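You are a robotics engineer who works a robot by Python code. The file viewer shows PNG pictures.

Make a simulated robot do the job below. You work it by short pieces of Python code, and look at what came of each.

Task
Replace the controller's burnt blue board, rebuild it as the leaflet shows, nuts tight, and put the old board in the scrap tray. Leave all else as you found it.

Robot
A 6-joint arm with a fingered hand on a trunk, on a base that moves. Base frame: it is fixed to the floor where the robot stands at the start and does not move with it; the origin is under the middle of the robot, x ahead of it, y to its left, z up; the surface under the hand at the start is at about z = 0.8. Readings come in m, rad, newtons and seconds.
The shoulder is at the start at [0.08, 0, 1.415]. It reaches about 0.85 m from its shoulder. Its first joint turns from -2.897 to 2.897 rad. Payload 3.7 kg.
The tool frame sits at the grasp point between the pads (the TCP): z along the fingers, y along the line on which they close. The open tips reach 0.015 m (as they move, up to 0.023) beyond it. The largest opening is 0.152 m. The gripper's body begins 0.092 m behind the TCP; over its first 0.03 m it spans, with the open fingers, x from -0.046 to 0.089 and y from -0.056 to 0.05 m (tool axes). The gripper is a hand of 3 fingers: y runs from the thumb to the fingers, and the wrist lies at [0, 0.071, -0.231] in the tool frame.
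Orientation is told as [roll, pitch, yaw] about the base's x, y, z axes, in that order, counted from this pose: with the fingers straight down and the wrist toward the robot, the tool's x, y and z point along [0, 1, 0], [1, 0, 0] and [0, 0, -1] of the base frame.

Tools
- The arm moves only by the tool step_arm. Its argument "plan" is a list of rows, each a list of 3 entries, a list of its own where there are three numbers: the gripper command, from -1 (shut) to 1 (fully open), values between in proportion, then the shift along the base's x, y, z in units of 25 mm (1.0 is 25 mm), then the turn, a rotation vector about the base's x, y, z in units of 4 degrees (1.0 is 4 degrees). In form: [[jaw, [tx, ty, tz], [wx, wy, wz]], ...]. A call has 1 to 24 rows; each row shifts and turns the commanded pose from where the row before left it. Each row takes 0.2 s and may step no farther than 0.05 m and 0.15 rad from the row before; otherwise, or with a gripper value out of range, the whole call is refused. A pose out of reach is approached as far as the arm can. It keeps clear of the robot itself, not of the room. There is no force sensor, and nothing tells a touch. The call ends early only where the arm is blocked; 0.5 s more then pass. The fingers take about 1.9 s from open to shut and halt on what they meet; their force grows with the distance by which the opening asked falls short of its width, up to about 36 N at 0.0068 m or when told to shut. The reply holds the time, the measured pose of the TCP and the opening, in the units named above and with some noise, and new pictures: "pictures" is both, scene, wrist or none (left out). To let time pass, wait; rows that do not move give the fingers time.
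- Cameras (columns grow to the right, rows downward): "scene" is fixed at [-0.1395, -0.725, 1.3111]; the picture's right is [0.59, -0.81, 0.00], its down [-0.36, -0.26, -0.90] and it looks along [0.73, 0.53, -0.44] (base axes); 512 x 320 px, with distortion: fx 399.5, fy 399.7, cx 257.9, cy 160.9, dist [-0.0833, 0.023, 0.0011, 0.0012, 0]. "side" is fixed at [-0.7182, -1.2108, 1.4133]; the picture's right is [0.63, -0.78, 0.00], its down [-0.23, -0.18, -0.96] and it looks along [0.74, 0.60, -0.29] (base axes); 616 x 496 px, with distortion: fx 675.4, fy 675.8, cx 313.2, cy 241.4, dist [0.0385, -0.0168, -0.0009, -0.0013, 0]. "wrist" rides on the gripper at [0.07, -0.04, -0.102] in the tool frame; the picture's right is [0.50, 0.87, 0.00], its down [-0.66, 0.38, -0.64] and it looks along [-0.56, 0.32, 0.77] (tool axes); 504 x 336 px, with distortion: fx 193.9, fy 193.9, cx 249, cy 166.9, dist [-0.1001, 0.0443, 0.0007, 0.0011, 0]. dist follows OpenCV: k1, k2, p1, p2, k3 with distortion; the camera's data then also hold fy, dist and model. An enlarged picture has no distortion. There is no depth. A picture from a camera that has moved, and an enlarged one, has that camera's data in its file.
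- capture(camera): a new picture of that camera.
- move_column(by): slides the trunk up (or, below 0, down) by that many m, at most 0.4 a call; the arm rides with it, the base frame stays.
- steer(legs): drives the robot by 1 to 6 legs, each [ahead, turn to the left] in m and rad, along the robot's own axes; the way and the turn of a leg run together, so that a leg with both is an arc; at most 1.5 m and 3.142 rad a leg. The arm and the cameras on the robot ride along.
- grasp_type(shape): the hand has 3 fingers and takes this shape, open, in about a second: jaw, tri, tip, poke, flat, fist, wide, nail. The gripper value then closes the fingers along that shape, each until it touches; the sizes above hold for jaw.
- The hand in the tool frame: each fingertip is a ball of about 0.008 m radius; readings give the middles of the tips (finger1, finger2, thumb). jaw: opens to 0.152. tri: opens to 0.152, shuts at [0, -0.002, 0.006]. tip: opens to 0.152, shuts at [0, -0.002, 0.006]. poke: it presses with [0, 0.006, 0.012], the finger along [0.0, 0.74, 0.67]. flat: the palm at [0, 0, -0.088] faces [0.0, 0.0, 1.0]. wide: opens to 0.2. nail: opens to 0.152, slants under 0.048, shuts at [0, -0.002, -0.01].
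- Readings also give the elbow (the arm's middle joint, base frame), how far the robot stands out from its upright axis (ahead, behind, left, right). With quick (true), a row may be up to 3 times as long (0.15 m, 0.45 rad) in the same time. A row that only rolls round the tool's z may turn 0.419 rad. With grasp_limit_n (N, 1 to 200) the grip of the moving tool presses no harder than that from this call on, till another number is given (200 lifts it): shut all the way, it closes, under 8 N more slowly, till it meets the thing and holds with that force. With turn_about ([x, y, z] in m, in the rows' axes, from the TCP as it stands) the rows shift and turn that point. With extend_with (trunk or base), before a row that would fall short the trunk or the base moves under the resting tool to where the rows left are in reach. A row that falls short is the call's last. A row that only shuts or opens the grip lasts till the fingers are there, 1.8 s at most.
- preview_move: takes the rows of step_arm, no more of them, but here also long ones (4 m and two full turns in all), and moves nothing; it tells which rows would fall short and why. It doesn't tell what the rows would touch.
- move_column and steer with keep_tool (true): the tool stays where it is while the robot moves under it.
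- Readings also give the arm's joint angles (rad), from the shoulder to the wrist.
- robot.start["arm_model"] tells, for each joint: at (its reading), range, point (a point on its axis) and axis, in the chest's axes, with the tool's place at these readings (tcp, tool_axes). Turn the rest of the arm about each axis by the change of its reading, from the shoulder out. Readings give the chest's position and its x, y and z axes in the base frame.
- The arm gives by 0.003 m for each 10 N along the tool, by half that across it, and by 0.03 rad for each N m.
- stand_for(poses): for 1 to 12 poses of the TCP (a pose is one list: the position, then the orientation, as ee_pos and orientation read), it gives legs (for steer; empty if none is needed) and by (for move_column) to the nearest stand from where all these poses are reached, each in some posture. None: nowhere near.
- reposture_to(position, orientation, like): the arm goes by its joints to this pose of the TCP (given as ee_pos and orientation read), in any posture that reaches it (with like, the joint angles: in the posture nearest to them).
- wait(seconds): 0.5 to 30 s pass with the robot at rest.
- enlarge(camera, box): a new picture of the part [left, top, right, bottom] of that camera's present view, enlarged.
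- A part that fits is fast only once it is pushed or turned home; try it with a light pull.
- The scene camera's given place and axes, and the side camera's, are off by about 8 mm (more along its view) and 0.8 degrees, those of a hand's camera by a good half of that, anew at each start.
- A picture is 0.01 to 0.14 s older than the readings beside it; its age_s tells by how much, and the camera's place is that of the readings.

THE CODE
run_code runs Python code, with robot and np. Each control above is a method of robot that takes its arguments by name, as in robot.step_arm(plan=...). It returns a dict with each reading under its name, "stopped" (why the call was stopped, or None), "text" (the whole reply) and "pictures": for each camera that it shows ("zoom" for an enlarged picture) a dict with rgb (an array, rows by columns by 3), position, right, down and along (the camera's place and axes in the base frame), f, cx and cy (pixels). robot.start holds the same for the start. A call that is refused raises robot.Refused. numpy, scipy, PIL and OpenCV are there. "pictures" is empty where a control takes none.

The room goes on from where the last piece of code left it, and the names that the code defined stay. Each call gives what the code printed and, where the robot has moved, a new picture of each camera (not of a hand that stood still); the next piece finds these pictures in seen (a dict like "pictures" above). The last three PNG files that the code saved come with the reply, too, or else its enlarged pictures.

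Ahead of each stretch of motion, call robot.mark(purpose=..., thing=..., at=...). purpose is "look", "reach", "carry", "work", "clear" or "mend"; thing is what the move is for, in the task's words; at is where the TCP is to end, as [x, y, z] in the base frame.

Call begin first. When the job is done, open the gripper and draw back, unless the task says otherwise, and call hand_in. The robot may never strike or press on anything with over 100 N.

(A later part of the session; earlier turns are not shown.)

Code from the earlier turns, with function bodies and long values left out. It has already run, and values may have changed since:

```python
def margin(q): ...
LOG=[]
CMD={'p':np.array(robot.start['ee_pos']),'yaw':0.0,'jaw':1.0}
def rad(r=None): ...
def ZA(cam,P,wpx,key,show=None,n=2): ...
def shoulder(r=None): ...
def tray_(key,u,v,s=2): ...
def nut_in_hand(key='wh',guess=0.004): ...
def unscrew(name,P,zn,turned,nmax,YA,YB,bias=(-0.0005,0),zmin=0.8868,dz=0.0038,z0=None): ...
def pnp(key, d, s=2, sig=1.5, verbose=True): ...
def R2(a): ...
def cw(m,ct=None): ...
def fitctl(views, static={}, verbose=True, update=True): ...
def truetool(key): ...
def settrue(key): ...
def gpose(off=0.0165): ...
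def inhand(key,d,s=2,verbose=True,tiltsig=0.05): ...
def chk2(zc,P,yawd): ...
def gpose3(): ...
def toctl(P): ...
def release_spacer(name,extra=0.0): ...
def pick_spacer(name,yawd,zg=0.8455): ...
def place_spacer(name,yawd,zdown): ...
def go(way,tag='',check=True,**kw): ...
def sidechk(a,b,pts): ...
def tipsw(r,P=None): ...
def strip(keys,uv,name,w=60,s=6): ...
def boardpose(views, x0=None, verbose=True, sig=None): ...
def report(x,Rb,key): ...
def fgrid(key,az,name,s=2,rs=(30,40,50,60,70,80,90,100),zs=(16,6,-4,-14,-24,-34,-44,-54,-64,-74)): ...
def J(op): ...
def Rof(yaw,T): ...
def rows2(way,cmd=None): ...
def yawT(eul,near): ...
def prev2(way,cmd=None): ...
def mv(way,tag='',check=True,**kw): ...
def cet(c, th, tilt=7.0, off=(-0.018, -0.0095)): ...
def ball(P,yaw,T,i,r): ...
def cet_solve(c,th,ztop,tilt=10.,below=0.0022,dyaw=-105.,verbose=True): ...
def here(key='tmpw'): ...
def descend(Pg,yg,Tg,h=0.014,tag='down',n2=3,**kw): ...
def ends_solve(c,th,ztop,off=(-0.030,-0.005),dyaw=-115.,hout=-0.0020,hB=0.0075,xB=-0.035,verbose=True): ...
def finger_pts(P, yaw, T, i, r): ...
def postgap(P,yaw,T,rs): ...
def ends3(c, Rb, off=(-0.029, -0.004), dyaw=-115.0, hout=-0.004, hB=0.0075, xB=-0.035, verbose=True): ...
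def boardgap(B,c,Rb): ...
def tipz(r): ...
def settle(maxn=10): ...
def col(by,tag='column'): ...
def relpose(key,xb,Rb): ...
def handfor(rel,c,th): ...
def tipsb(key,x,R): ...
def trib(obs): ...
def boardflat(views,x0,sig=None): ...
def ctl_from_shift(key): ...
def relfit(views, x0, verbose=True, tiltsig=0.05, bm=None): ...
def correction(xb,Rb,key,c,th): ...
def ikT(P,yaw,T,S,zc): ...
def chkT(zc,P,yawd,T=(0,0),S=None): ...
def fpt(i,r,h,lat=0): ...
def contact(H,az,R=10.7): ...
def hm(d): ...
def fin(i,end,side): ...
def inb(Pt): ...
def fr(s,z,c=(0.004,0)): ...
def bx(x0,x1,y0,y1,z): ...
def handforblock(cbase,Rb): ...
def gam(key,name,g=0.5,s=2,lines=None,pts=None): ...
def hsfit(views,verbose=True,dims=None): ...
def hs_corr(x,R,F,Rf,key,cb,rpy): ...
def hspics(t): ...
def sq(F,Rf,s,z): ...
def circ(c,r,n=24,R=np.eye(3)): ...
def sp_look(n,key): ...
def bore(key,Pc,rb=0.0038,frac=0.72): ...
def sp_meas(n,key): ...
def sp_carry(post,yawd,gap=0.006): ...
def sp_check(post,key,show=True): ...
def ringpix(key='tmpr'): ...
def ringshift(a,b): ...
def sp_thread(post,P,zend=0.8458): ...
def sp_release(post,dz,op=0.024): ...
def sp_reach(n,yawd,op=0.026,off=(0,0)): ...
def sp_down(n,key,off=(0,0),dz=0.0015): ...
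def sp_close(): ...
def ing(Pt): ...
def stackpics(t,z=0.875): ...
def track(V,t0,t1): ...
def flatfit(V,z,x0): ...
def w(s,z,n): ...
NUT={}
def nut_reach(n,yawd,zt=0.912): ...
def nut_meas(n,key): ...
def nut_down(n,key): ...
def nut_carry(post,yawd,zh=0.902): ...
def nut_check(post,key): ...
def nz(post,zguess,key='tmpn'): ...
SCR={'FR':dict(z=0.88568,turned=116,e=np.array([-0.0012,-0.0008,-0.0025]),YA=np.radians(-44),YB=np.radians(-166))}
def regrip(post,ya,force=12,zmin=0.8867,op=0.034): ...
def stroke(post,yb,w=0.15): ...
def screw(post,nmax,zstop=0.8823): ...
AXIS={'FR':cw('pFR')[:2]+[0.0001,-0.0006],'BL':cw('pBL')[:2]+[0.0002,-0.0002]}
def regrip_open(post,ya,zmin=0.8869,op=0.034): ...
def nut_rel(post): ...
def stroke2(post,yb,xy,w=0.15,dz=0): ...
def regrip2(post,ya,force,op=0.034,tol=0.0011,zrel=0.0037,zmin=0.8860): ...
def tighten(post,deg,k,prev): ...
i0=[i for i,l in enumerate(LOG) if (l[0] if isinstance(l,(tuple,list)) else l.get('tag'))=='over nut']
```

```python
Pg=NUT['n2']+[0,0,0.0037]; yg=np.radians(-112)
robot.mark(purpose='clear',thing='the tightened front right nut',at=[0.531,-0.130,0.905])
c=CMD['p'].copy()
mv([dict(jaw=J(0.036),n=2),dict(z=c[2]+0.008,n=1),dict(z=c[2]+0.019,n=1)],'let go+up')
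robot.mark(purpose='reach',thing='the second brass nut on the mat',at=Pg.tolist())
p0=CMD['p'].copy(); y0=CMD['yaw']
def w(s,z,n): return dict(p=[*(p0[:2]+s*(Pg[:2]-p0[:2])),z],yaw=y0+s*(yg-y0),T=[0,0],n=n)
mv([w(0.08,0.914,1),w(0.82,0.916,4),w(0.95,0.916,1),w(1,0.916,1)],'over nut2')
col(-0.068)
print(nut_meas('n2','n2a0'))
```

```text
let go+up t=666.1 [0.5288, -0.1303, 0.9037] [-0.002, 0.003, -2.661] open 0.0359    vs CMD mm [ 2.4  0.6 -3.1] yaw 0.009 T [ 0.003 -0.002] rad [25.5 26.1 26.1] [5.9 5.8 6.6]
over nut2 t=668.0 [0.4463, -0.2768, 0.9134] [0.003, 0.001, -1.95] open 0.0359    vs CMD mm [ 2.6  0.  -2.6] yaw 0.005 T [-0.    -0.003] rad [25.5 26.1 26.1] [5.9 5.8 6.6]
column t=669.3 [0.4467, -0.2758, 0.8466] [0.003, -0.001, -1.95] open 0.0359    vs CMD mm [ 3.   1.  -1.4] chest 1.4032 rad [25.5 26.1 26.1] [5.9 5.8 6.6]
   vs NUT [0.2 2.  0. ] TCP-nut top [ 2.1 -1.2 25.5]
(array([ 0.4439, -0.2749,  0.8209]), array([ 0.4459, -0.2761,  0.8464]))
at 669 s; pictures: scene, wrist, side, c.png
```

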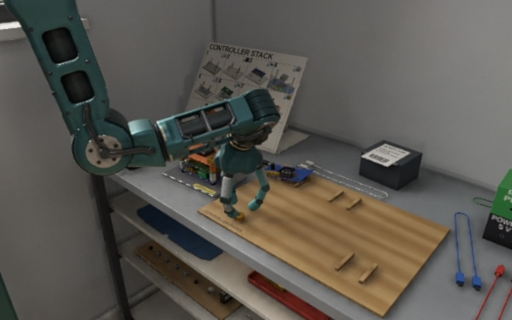

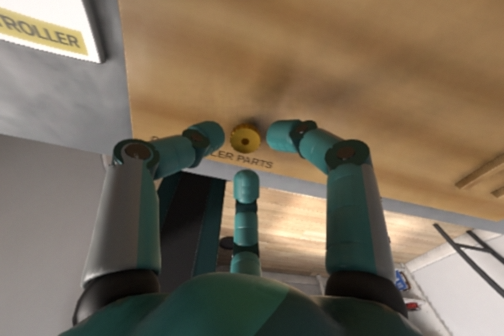

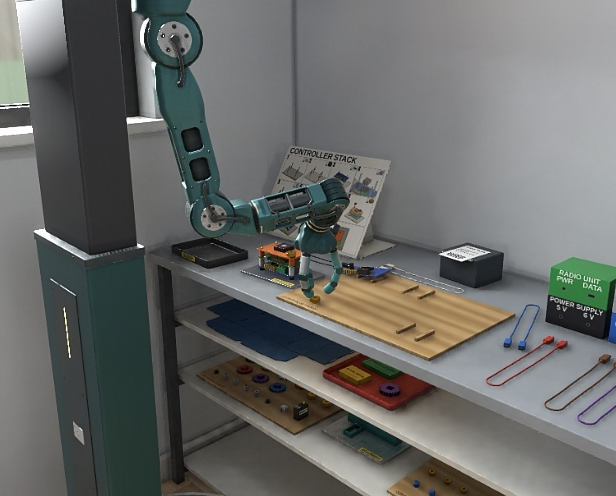

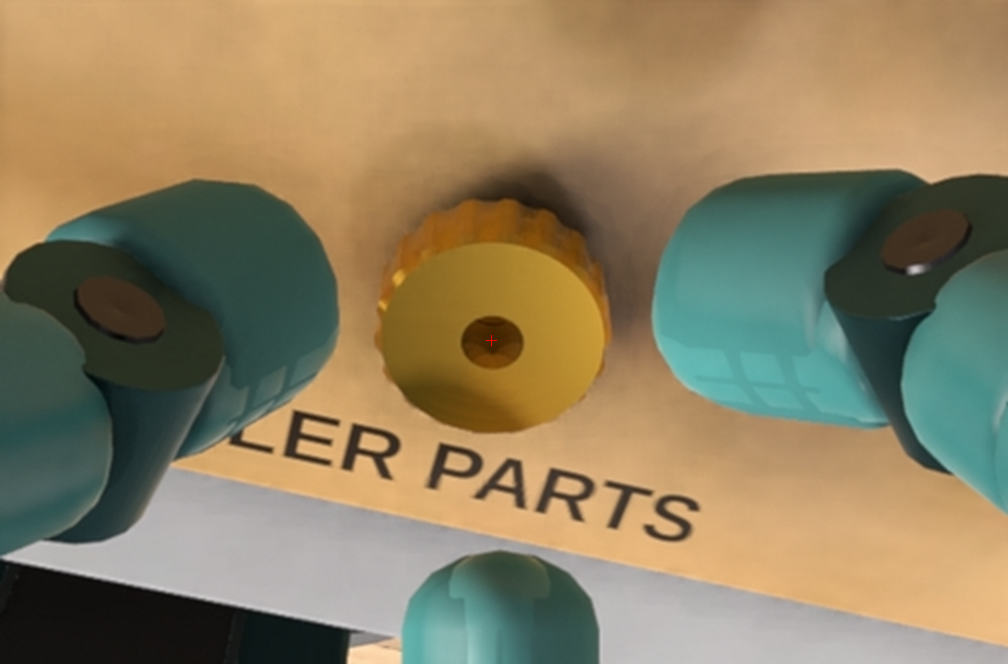

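```python
NUT['n2']=np.array([0.4439,-0.2752,0.8209])
Q,P=nut_down('n2','n2d'); print(Q,P)
```

```text
vs NUT [-0.1  0.3  0. ] TCP-nut top [ 2.1 -1.2 25.5]
down t=670.2 [0.4446, -0.2758, 0.8237] [0.002, -0.001, -1.952] open 0.0359    vs CMD mm [ 2.3 -0.2 -2.1] yaw 0.003 T [-0.002 -0.001] rad [25.5 26.1 26.1] [5.9 5.8 6.6]
   vs NUT [ 0.  -0.9  0. ] TCP-nut top [0.5 0.4 3.2]
[ 0.4439 -0.276   0.8209] [ 0.4444 -0.2756  0.8241]
at 670 s; pictures: scene, wrist, side, c.png
```

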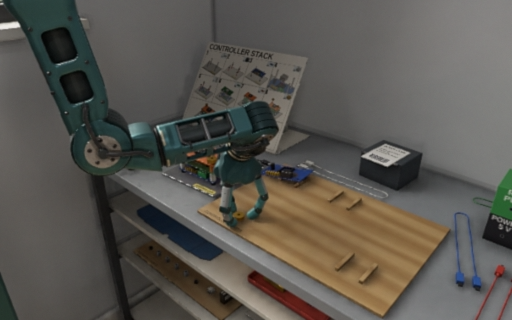

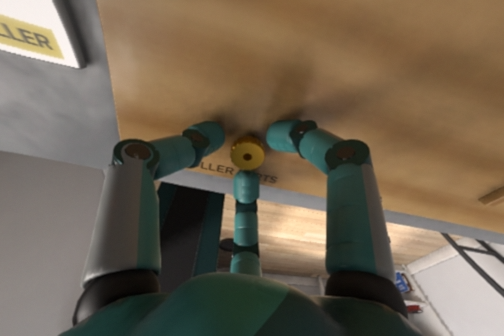

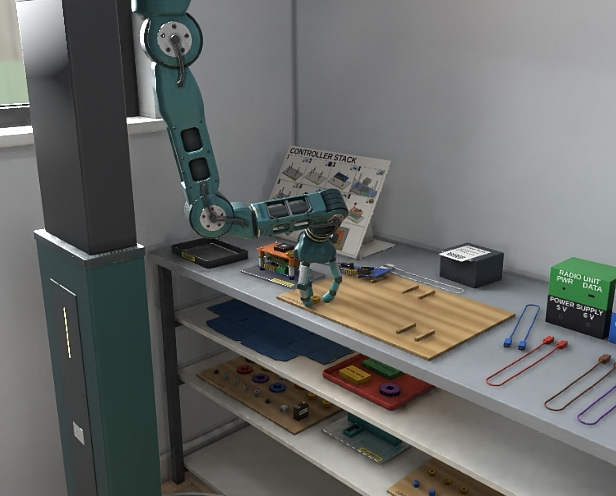

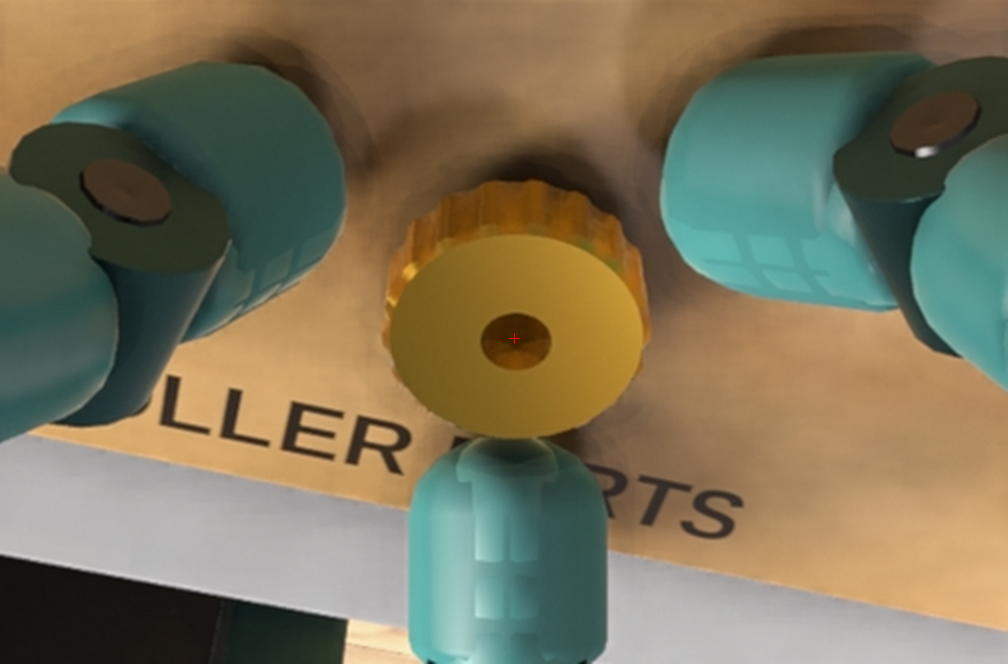

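```python
r=mv([dict(jaw=-1,n=1)],'close',grasp_limit_n=10)
rr=rad(r)[0].mean(); print(rr,nut_in_hand())
if 16.3<rr<20.5:
    tip=cw('pBL'); robot.mark(purpose='carry',thing='the second brass nut to the back left post',at=[*AXIS['BL'],0.889])
    col(0.021,'lift'); print(nut_in_hand())
    ZA('side',CMD['p']-[0,0,0.008],40,'s_n2',show='a.png'); ZA('scene',CMD['p']-[0,0,0.008],40,'sc_n2',show='b.png')
print(cw('pBL'),AXIS['BL'])
```

```text
close t=671.5 [0.4446, -0.2759, 0.8238] [0.003, -0.001, -1.952] open 0.0222    vs CMD mm [ 2.3 -0.3 -2. ] yaw 0.003 T [-0.002 -0.002] rad [18.9 18.5 18.2] [6.4 5.6 5.8]
18.53333333333333 [-0.  -0.   3.3]
lift t=672.4 [0.4443, -0.2767, 0.8448] [0.003, -0.001, -1.952] open 0.0223    vs CMD mm [ 2.  -1.1 -2. ] chest 1.4204 rad [18.9 18.5 16.5] [6.4 5.6 4.9]
[0.  0.1 3.2]
[ 0.5938 -0.0228  0.8776] [ 0.5939 -0.0229]
at 672 s; pictures: scene, wrist, side, a.png, b.png
```

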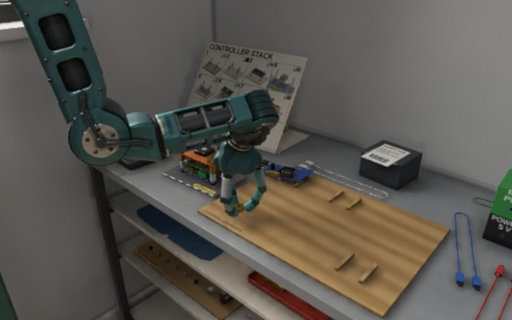

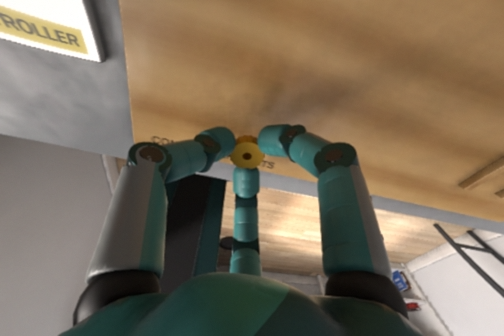

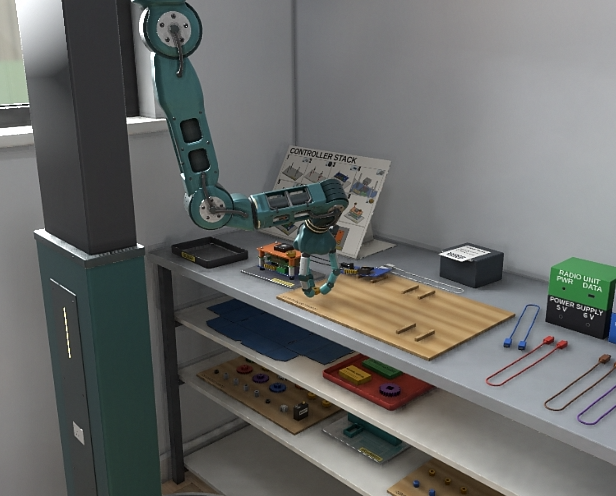

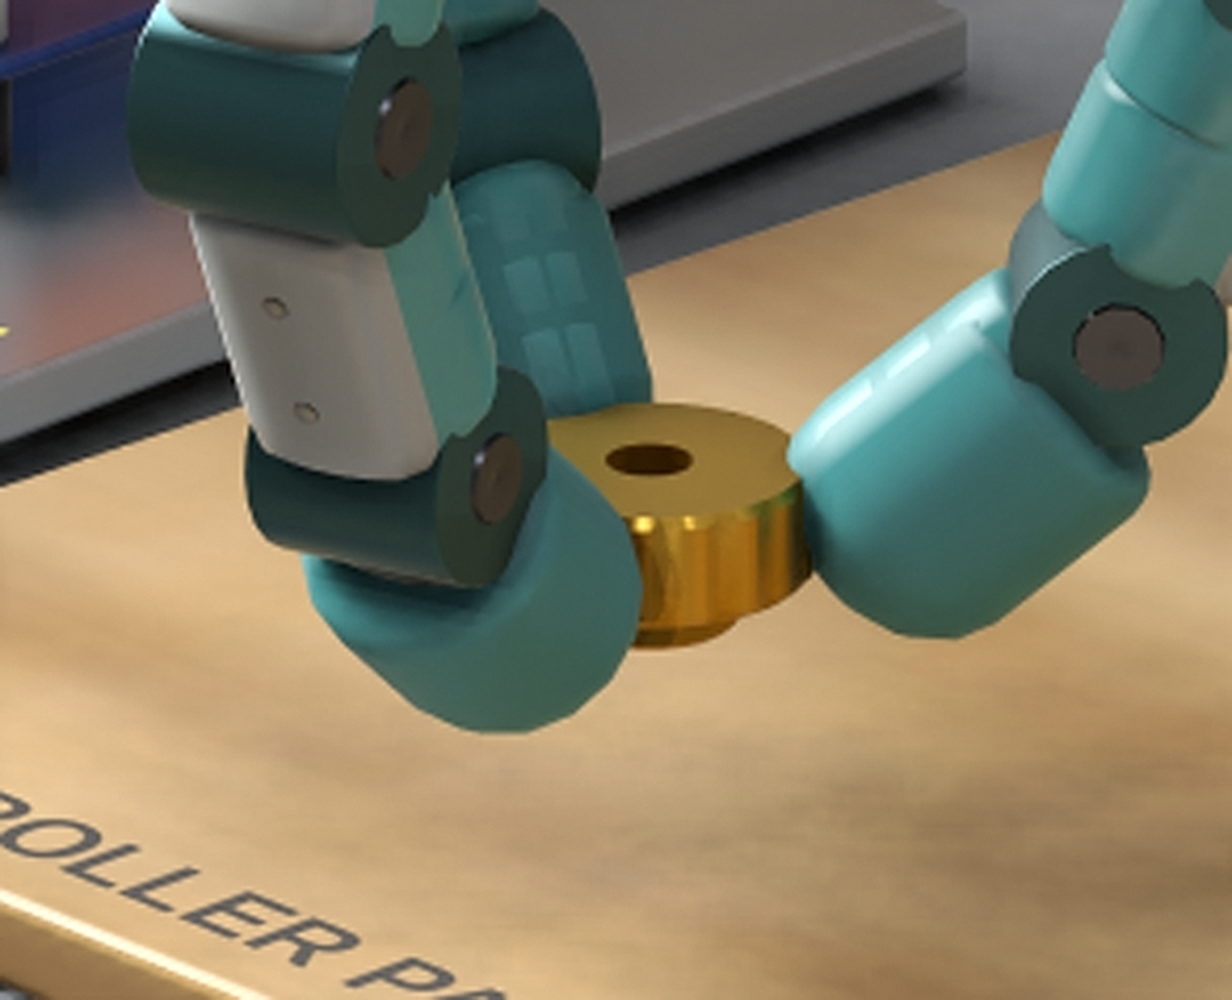

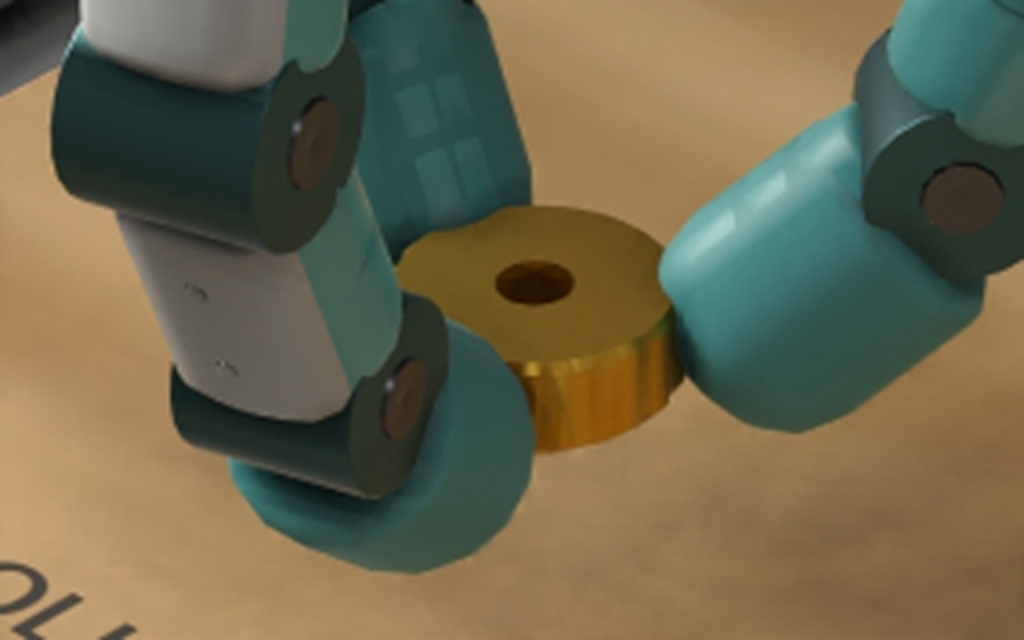

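```python
print([chkT(1.4204,np.r_[AXIS['BL'],0.901],y) for y in (-21,-25,-30)],[chkT(1.41,np.r_[AXIS['BL'],0.889],y) for y in (-21,-25,-30)])
tip=np.r_[AXIS['BL'],0.8776]; yg=np.radians(-26); p0=CMD['p'].copy(); y0=CMD['yaw']; g=tip[:2]-np.array([0.001,0.0]); d=np.linalg.norm(g-p0[:2])
def w(s,z,n,sy): return dict(p=[*(p0[:2]+s*(g-p0[:2])),z],yaw=y0+sy*(yg-y0),T=[0,0],n=n)
way=[w(0.008/d,0.862,1,0.04),w(0.027/d,0.884,1,0.11),w(0.052/d,0.902,1,0.19),w(0.082/d,0.912,1,0.275),w(1-0.025/d,0.912,7,0.85),w(1-0.006/d,0.908,1,0.94),w(1,0.902,1,1)]
prev2(way)
mv(way,'over thread BL')
P,tip=nut_check('BL','bl0')
```

```text
['NO(m0.03 el0.59 err0.0)', 'ok(m0.03 el0.64 err0.0)', 'ok(m0.04 el0.69 err0.0)'] ['ok(m0.04 el0.58 err0.0)', 'ok(m0.04 el0.63 err0.0)', 'ok(m0.05 el0.68 err0.0)']
13 would fall short: row 4, 5, 6, 7, 9, 11, 12 (row 4: joint 5 at its end (1 is at the shoulder); short by 0.01 m and 0.052 rad; another posture of the arm reaches the last pose; with extend_with the robot looks for a place from which the rows are in reach)
fingertips at the last pose, as now bent (base frame): [[0.611, -0.012, 0.895], [0.597, -0.041, 0.895], [0.581, -0.015, 0.896]]
Traceback (most recent call last):
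  File "code257", line 6, in <module>
    mv(way,'over thread BL')
    ~~^^^^^^^^^^^^^^^^^^^^^^
  File "code108", line 35, in mv
    if 'every row is in reach' not in t: raise RuntimeError('not in reach: '+t)
                                         ^^^^^^^^^^^^^^^^^^^^^^^^^^^^^^^^^^^^^^
RuntimeError: not in reach: would fall short: row 4, 5, 6, 7, 9, 11, 12 (row 4: joint 5 at its end (1 is at the shoulder); short by 0.01 m and 0.052 rad; another posture of the arm reaches the last pose; with extend_with the robot looks for a place from which the rows are in reach)
fingertips at the last pose, as now bent (base frame): [[0.611, -0.012, 0.895], [0.597, -0.041, 0.895], [0.581, -0.015, 0.896]]
at 672 s; pictures: scene, wrist, side
```

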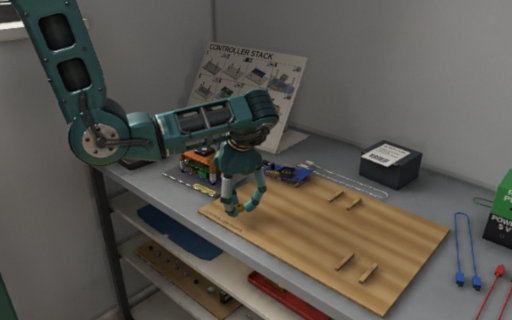

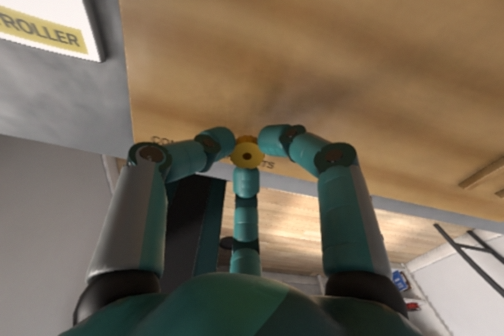

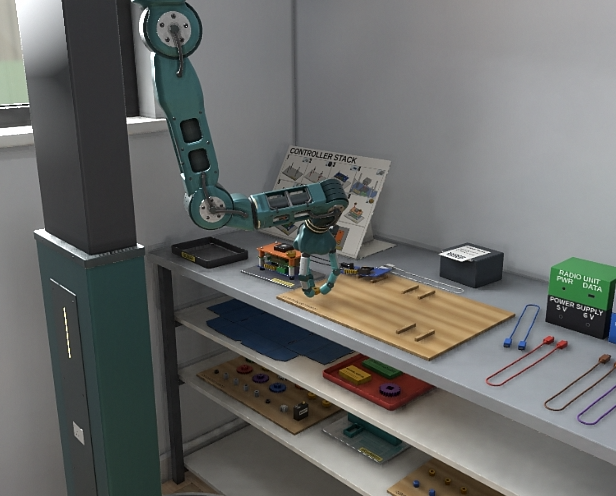

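```python
S=shoulder()
def marg(zc,P,y):
    q,e=ikT(P,y,(0,0),S,zc); return margin(q) if e<5e-4 else -9
for zc in (1.4204,1.431):
    print(zc)
    for s,z in [(0.03,0.865),(0.09,0.885),(0.18,0.902),(0.28,0.91),(0.4,0.91),(0.5,0.91),(0.6,0.91),(0.7,0.91),(0.8,0.909),(0.9,0.907),(0.97,0.905),(1,0.902)]:
        P=np.r_[p0[:2]+s*(g-p0[:2]),z]
        ok=[y for y in range(-140,-10,3) if marg(zc,P,np.radians(y))>0.05]
        print('  ',s,z,(min(ok),max(ok)) if ok else None)
```

```text
1.4204
   0.03 0.865 (-140, -101)
   0.09 0.885 (-140, -101)
   0.18 0.902 (-140, -101)
   0.28 0.91 (-140, -98)
   0.4 0.91 (-140, -92)
   0.5 0.91 (-140, -86)
   0.6 0.91 (-140, -80)
   0.7 0.91 (-140, -71)
   0.8 0.909 (-140, -65)
   0.9 0.907 (-140, -56)
   0.97 0.905 (-140, -44)
   1 0.902 (-140, -35)
1.431
   0.03 0.865 (-140, -95)
   0.09 0.885 (-140, -98)
   0.18 0.902 (-140, -98)
   0.28 0.91 (-140, -95)
   0.4 0.91 (-140, -89)
   0.5 0.91 (-140, -83)
   0.6 0.91 (-140, -74)
   0.7 0.91 (-140, -68)
   0.8 0.909 (-140, -62)
   0.9 0.907 (-140, -50)
   0.97 0.905 (-140, -38)
   1 0.902 (-140, -11)
at 672 s; pictures: none, as the robot has not moved
```

```python
col(0.0105,'lift')
p0=CMD['p'].copy()
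def w(s,z,yd): return dict(p=[*(p0[:2]+s*(g-p0[:2])),z],yaw=np.radians(yd),T=[0,0],n=1)
way=[w(0.03,0.872,-111),w(0.09,0.890,-109),w(0.18,0.904,-106),w(0.28,0.911,-102),w(0.39,0.912,-97),w(0.5,0.912,-91),w(0.61,0.912,-84),w(0.71,0.912,-77),w(0.8,0.911,-69.5),w(0.88,0.909,-62),w(0.94,0.907,-54),w(0.975,0.905,-46),w(0.995,0.903,-38),w(1,0.902,-32)]
prev2(way)
mv(way,'over thread BL')
P,tip=nut_check('BL','bl0')
```

```text
lift t=673.3 [0.4446, -0.2753, 0.8555] [0.003, -0.001, -1.952] open 0.0223    vs CMD mm [ 2.3  0.3 -1.8] chest 1.4316 rad [18.9 18.5 16.5] [6.4 5.6 4.9]
14 every row is in reach
fingertips at the last pose, as now bent (base frame): [[0.612, -0.014, 0.895], [0.595, -0.041, 0.895], [0.582, -0.014, 0.896]]
over thread BL t=676.5 [0.5961, -0.0226, 0.8987] [-0.001, 0.0, -0.55] open 0.0223    vs CMD mm [ 3.2  0.3 -3.3] yaw 0.009 T [-0.001  0.001] rad [18.9 18.5 16.5] [6.4 5.6 4.9]
   TCP-tip [ 2.3  0.4 21.6] in hand [0.1 0.2 3.5] T [-0.0018  0.0012]
at 676 s; pictures: scene, wrist, side, a.png, b.png, c.png
```

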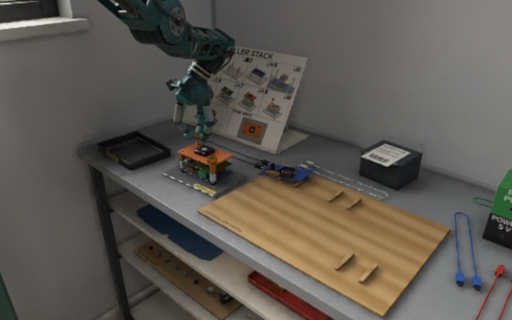

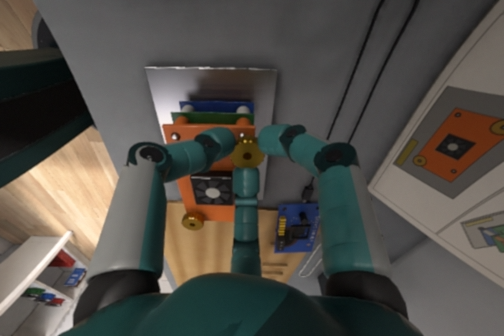

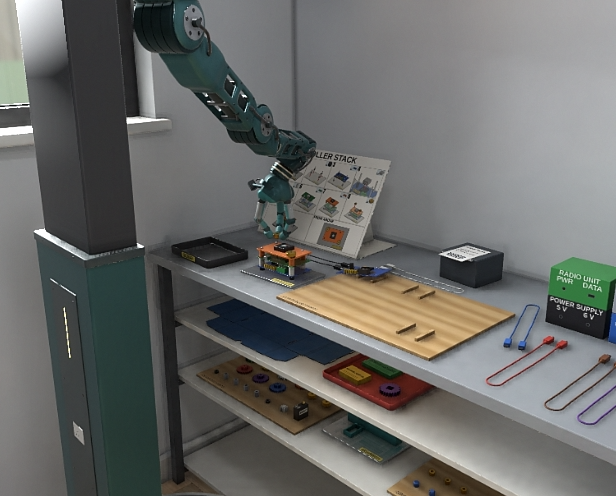

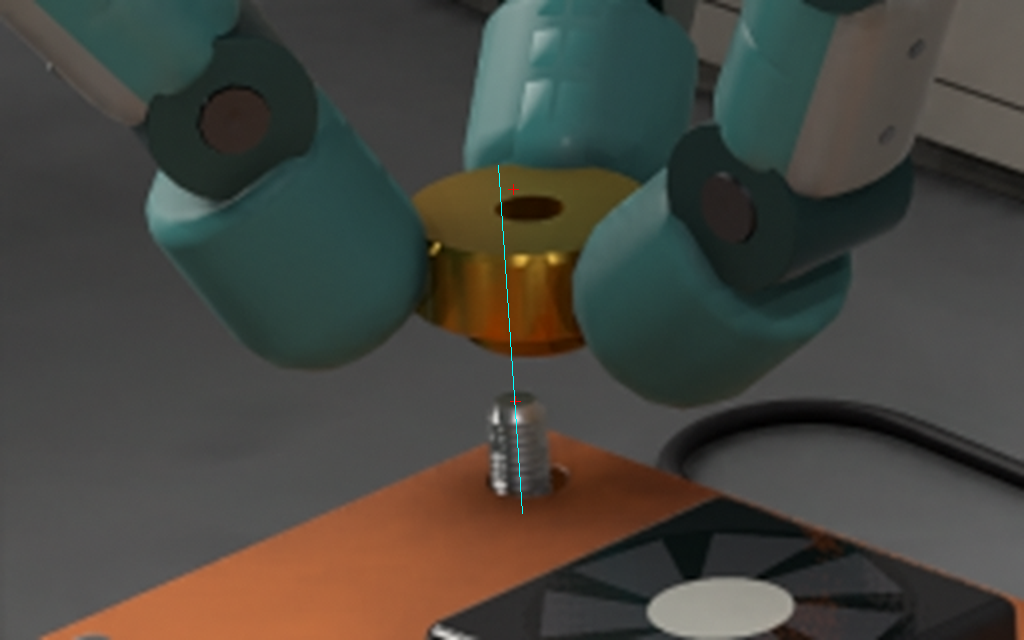

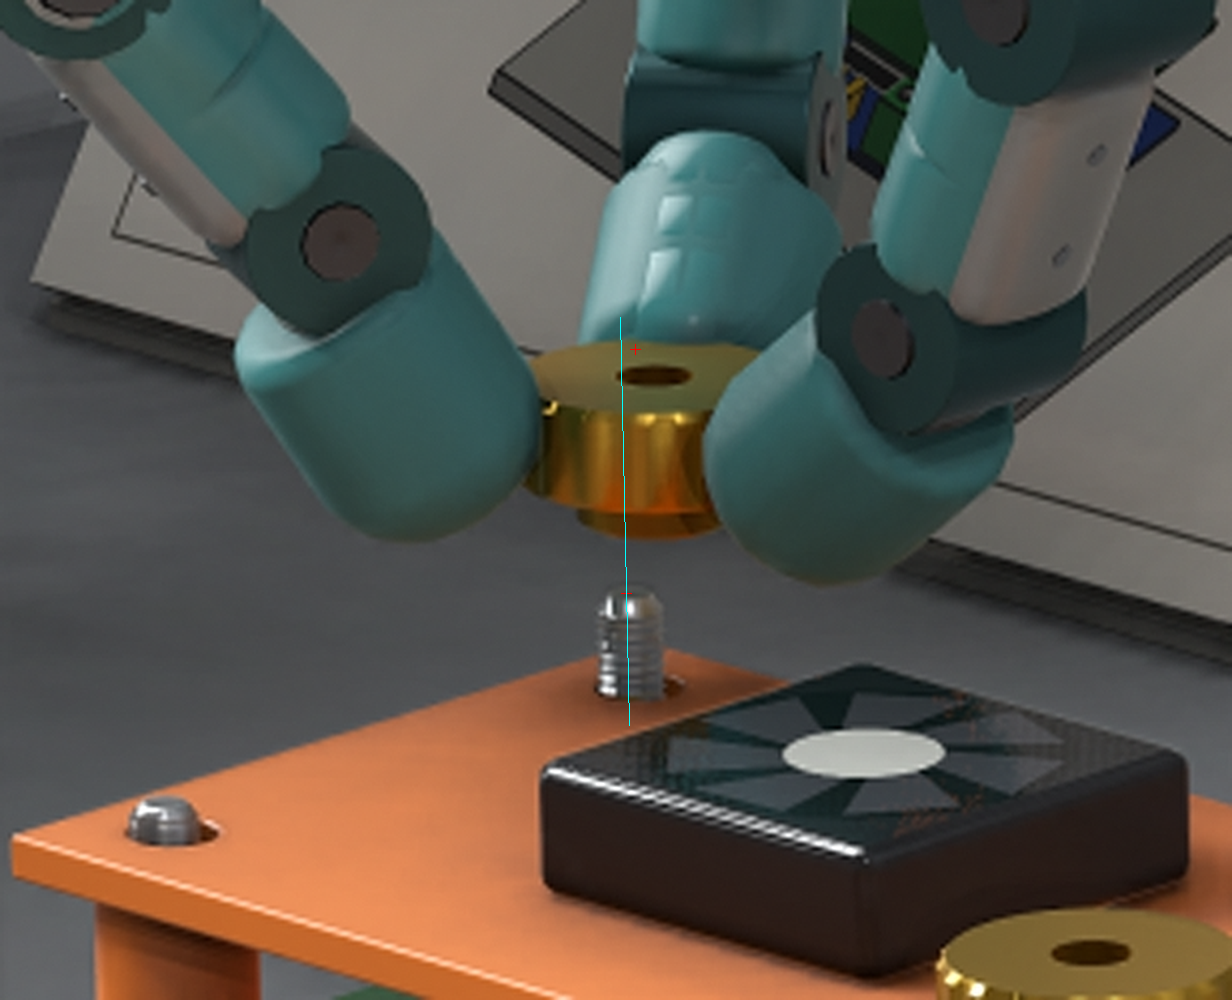

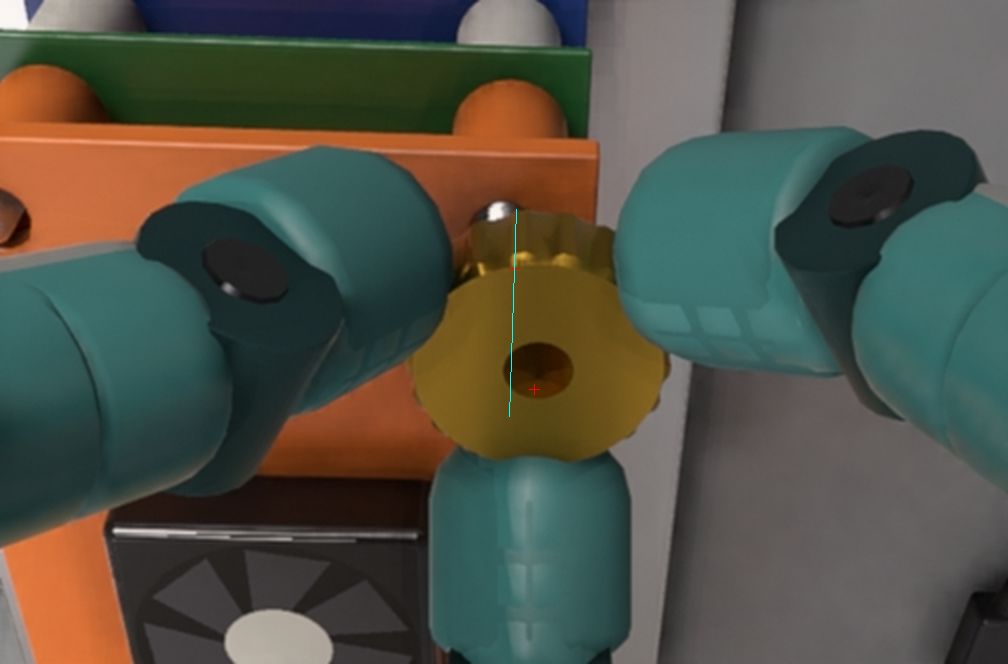

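```python
mv([dict(dp=[-0.0038,-0.0001,0],n=2)],'align')
P,tip=nut_check('BL','bl1')
```

```text
align t=677.4 [0.5926, -0.0232, 0.8998] [-0.002, 0.0, -0.553] open 0.0223    vs CMD mm [ 3.5 -0.2 -2.2] yaw 0.006 T [-0.002  0.001] rad [18.9 18.5 16.5] [6.4 5.6 4.9]
   TCP-tip [-1.4 -0.  22.4] in hand [0.1 0.1 3.5] T [-0.0026  0.0016]
at 677 s; pictures: scene, wrist, side, a.png, b.png, c.png
```

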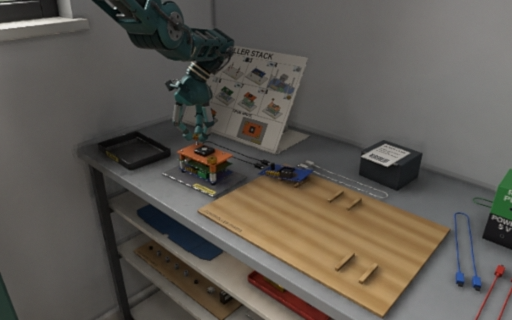

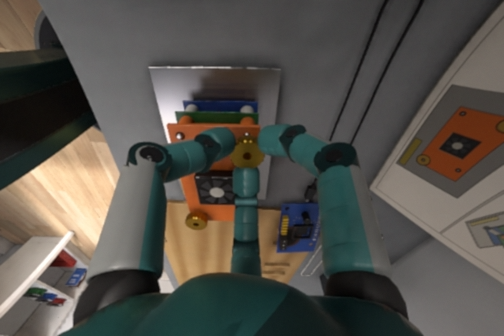

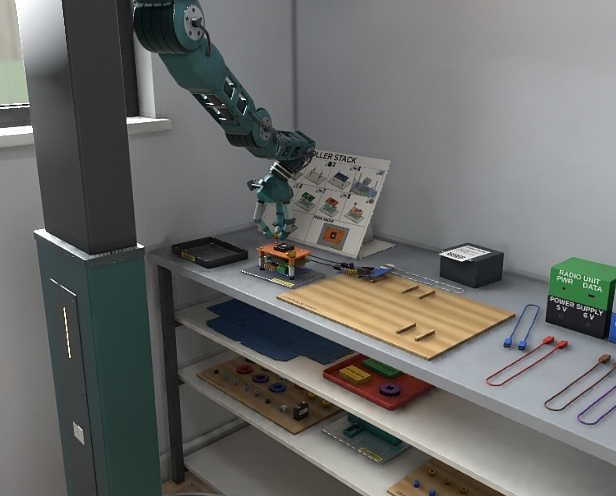

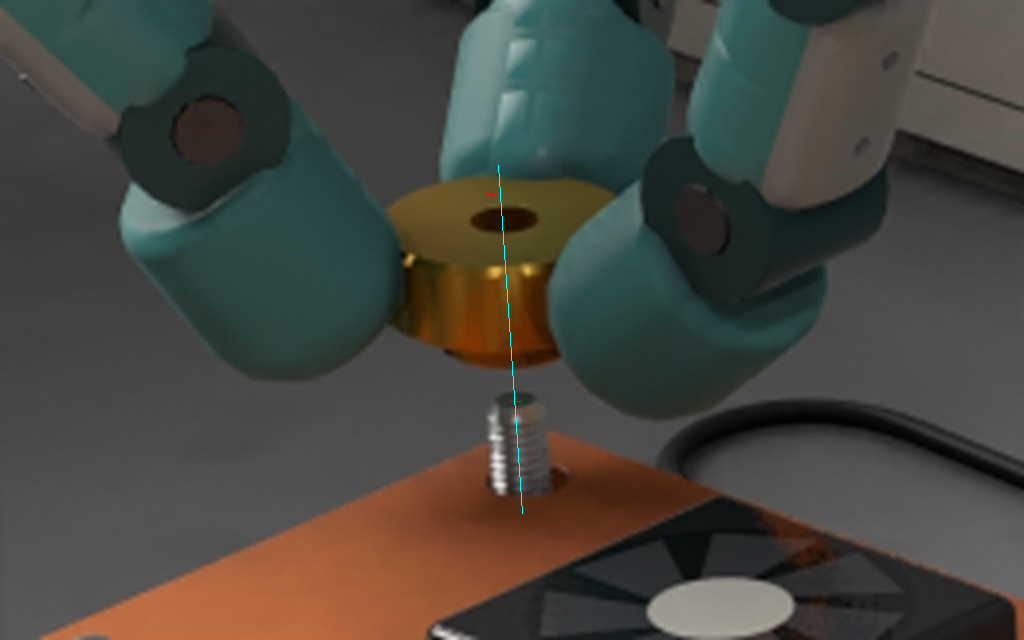

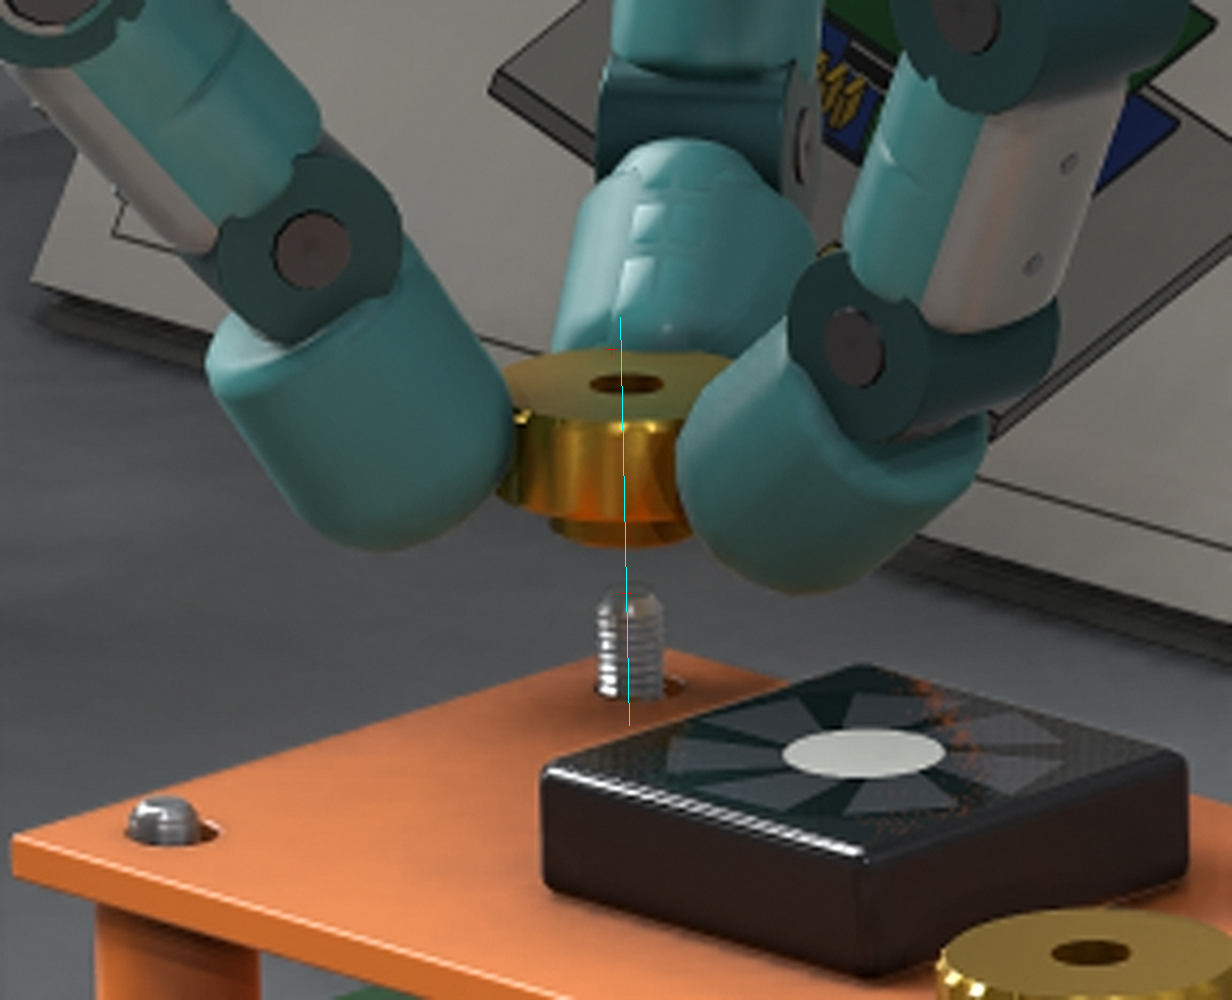

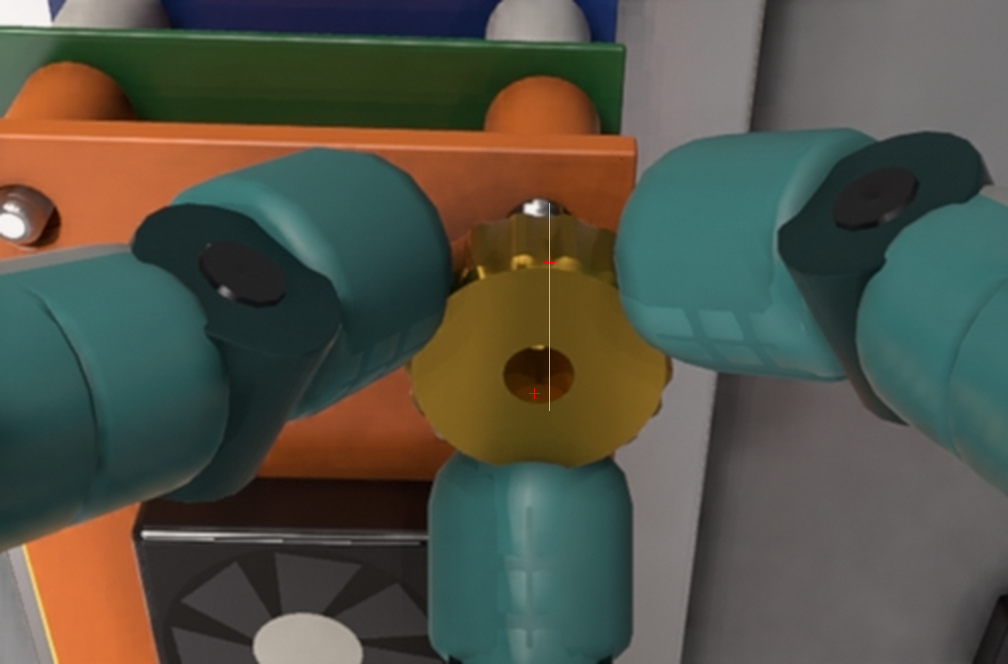

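```python
z0,l=nz('BL',0.896); print(z0,l)
by=-(z0-0.8862+0.0012); print(by)
if -0.0125<by<-0.009:
    col(by,'onto thread')
    z1,l=nz('BL',0.886); print(z1,l,nut_in_hand())
    P,tip=nut_check('BL','bl2')
```

```text
0.896552863220002 0.0002300689111251599
-0.011552863220002062
onto thread t=678.3 [0.5926, -0.0231, 0.8887] [-0.002, 0.0, -0.553] open 0.0226    vs CMD mm [ 3.5 -0.1 -1.7] chest 1.4228 rad [17.8 18.5 17.9] [5.5 5.6 4.8]
0.8860405042753354 0.0001340281137908332 [-0.  -0.   2.8]
   TCP-tip [-1.2 -0.4 12. ] in hand [-0.  -0.   2.8] T [-0.0026  0.001 ]
at 683 s; pictures: scene, wrist, side, a.png, b.png, c.png
```

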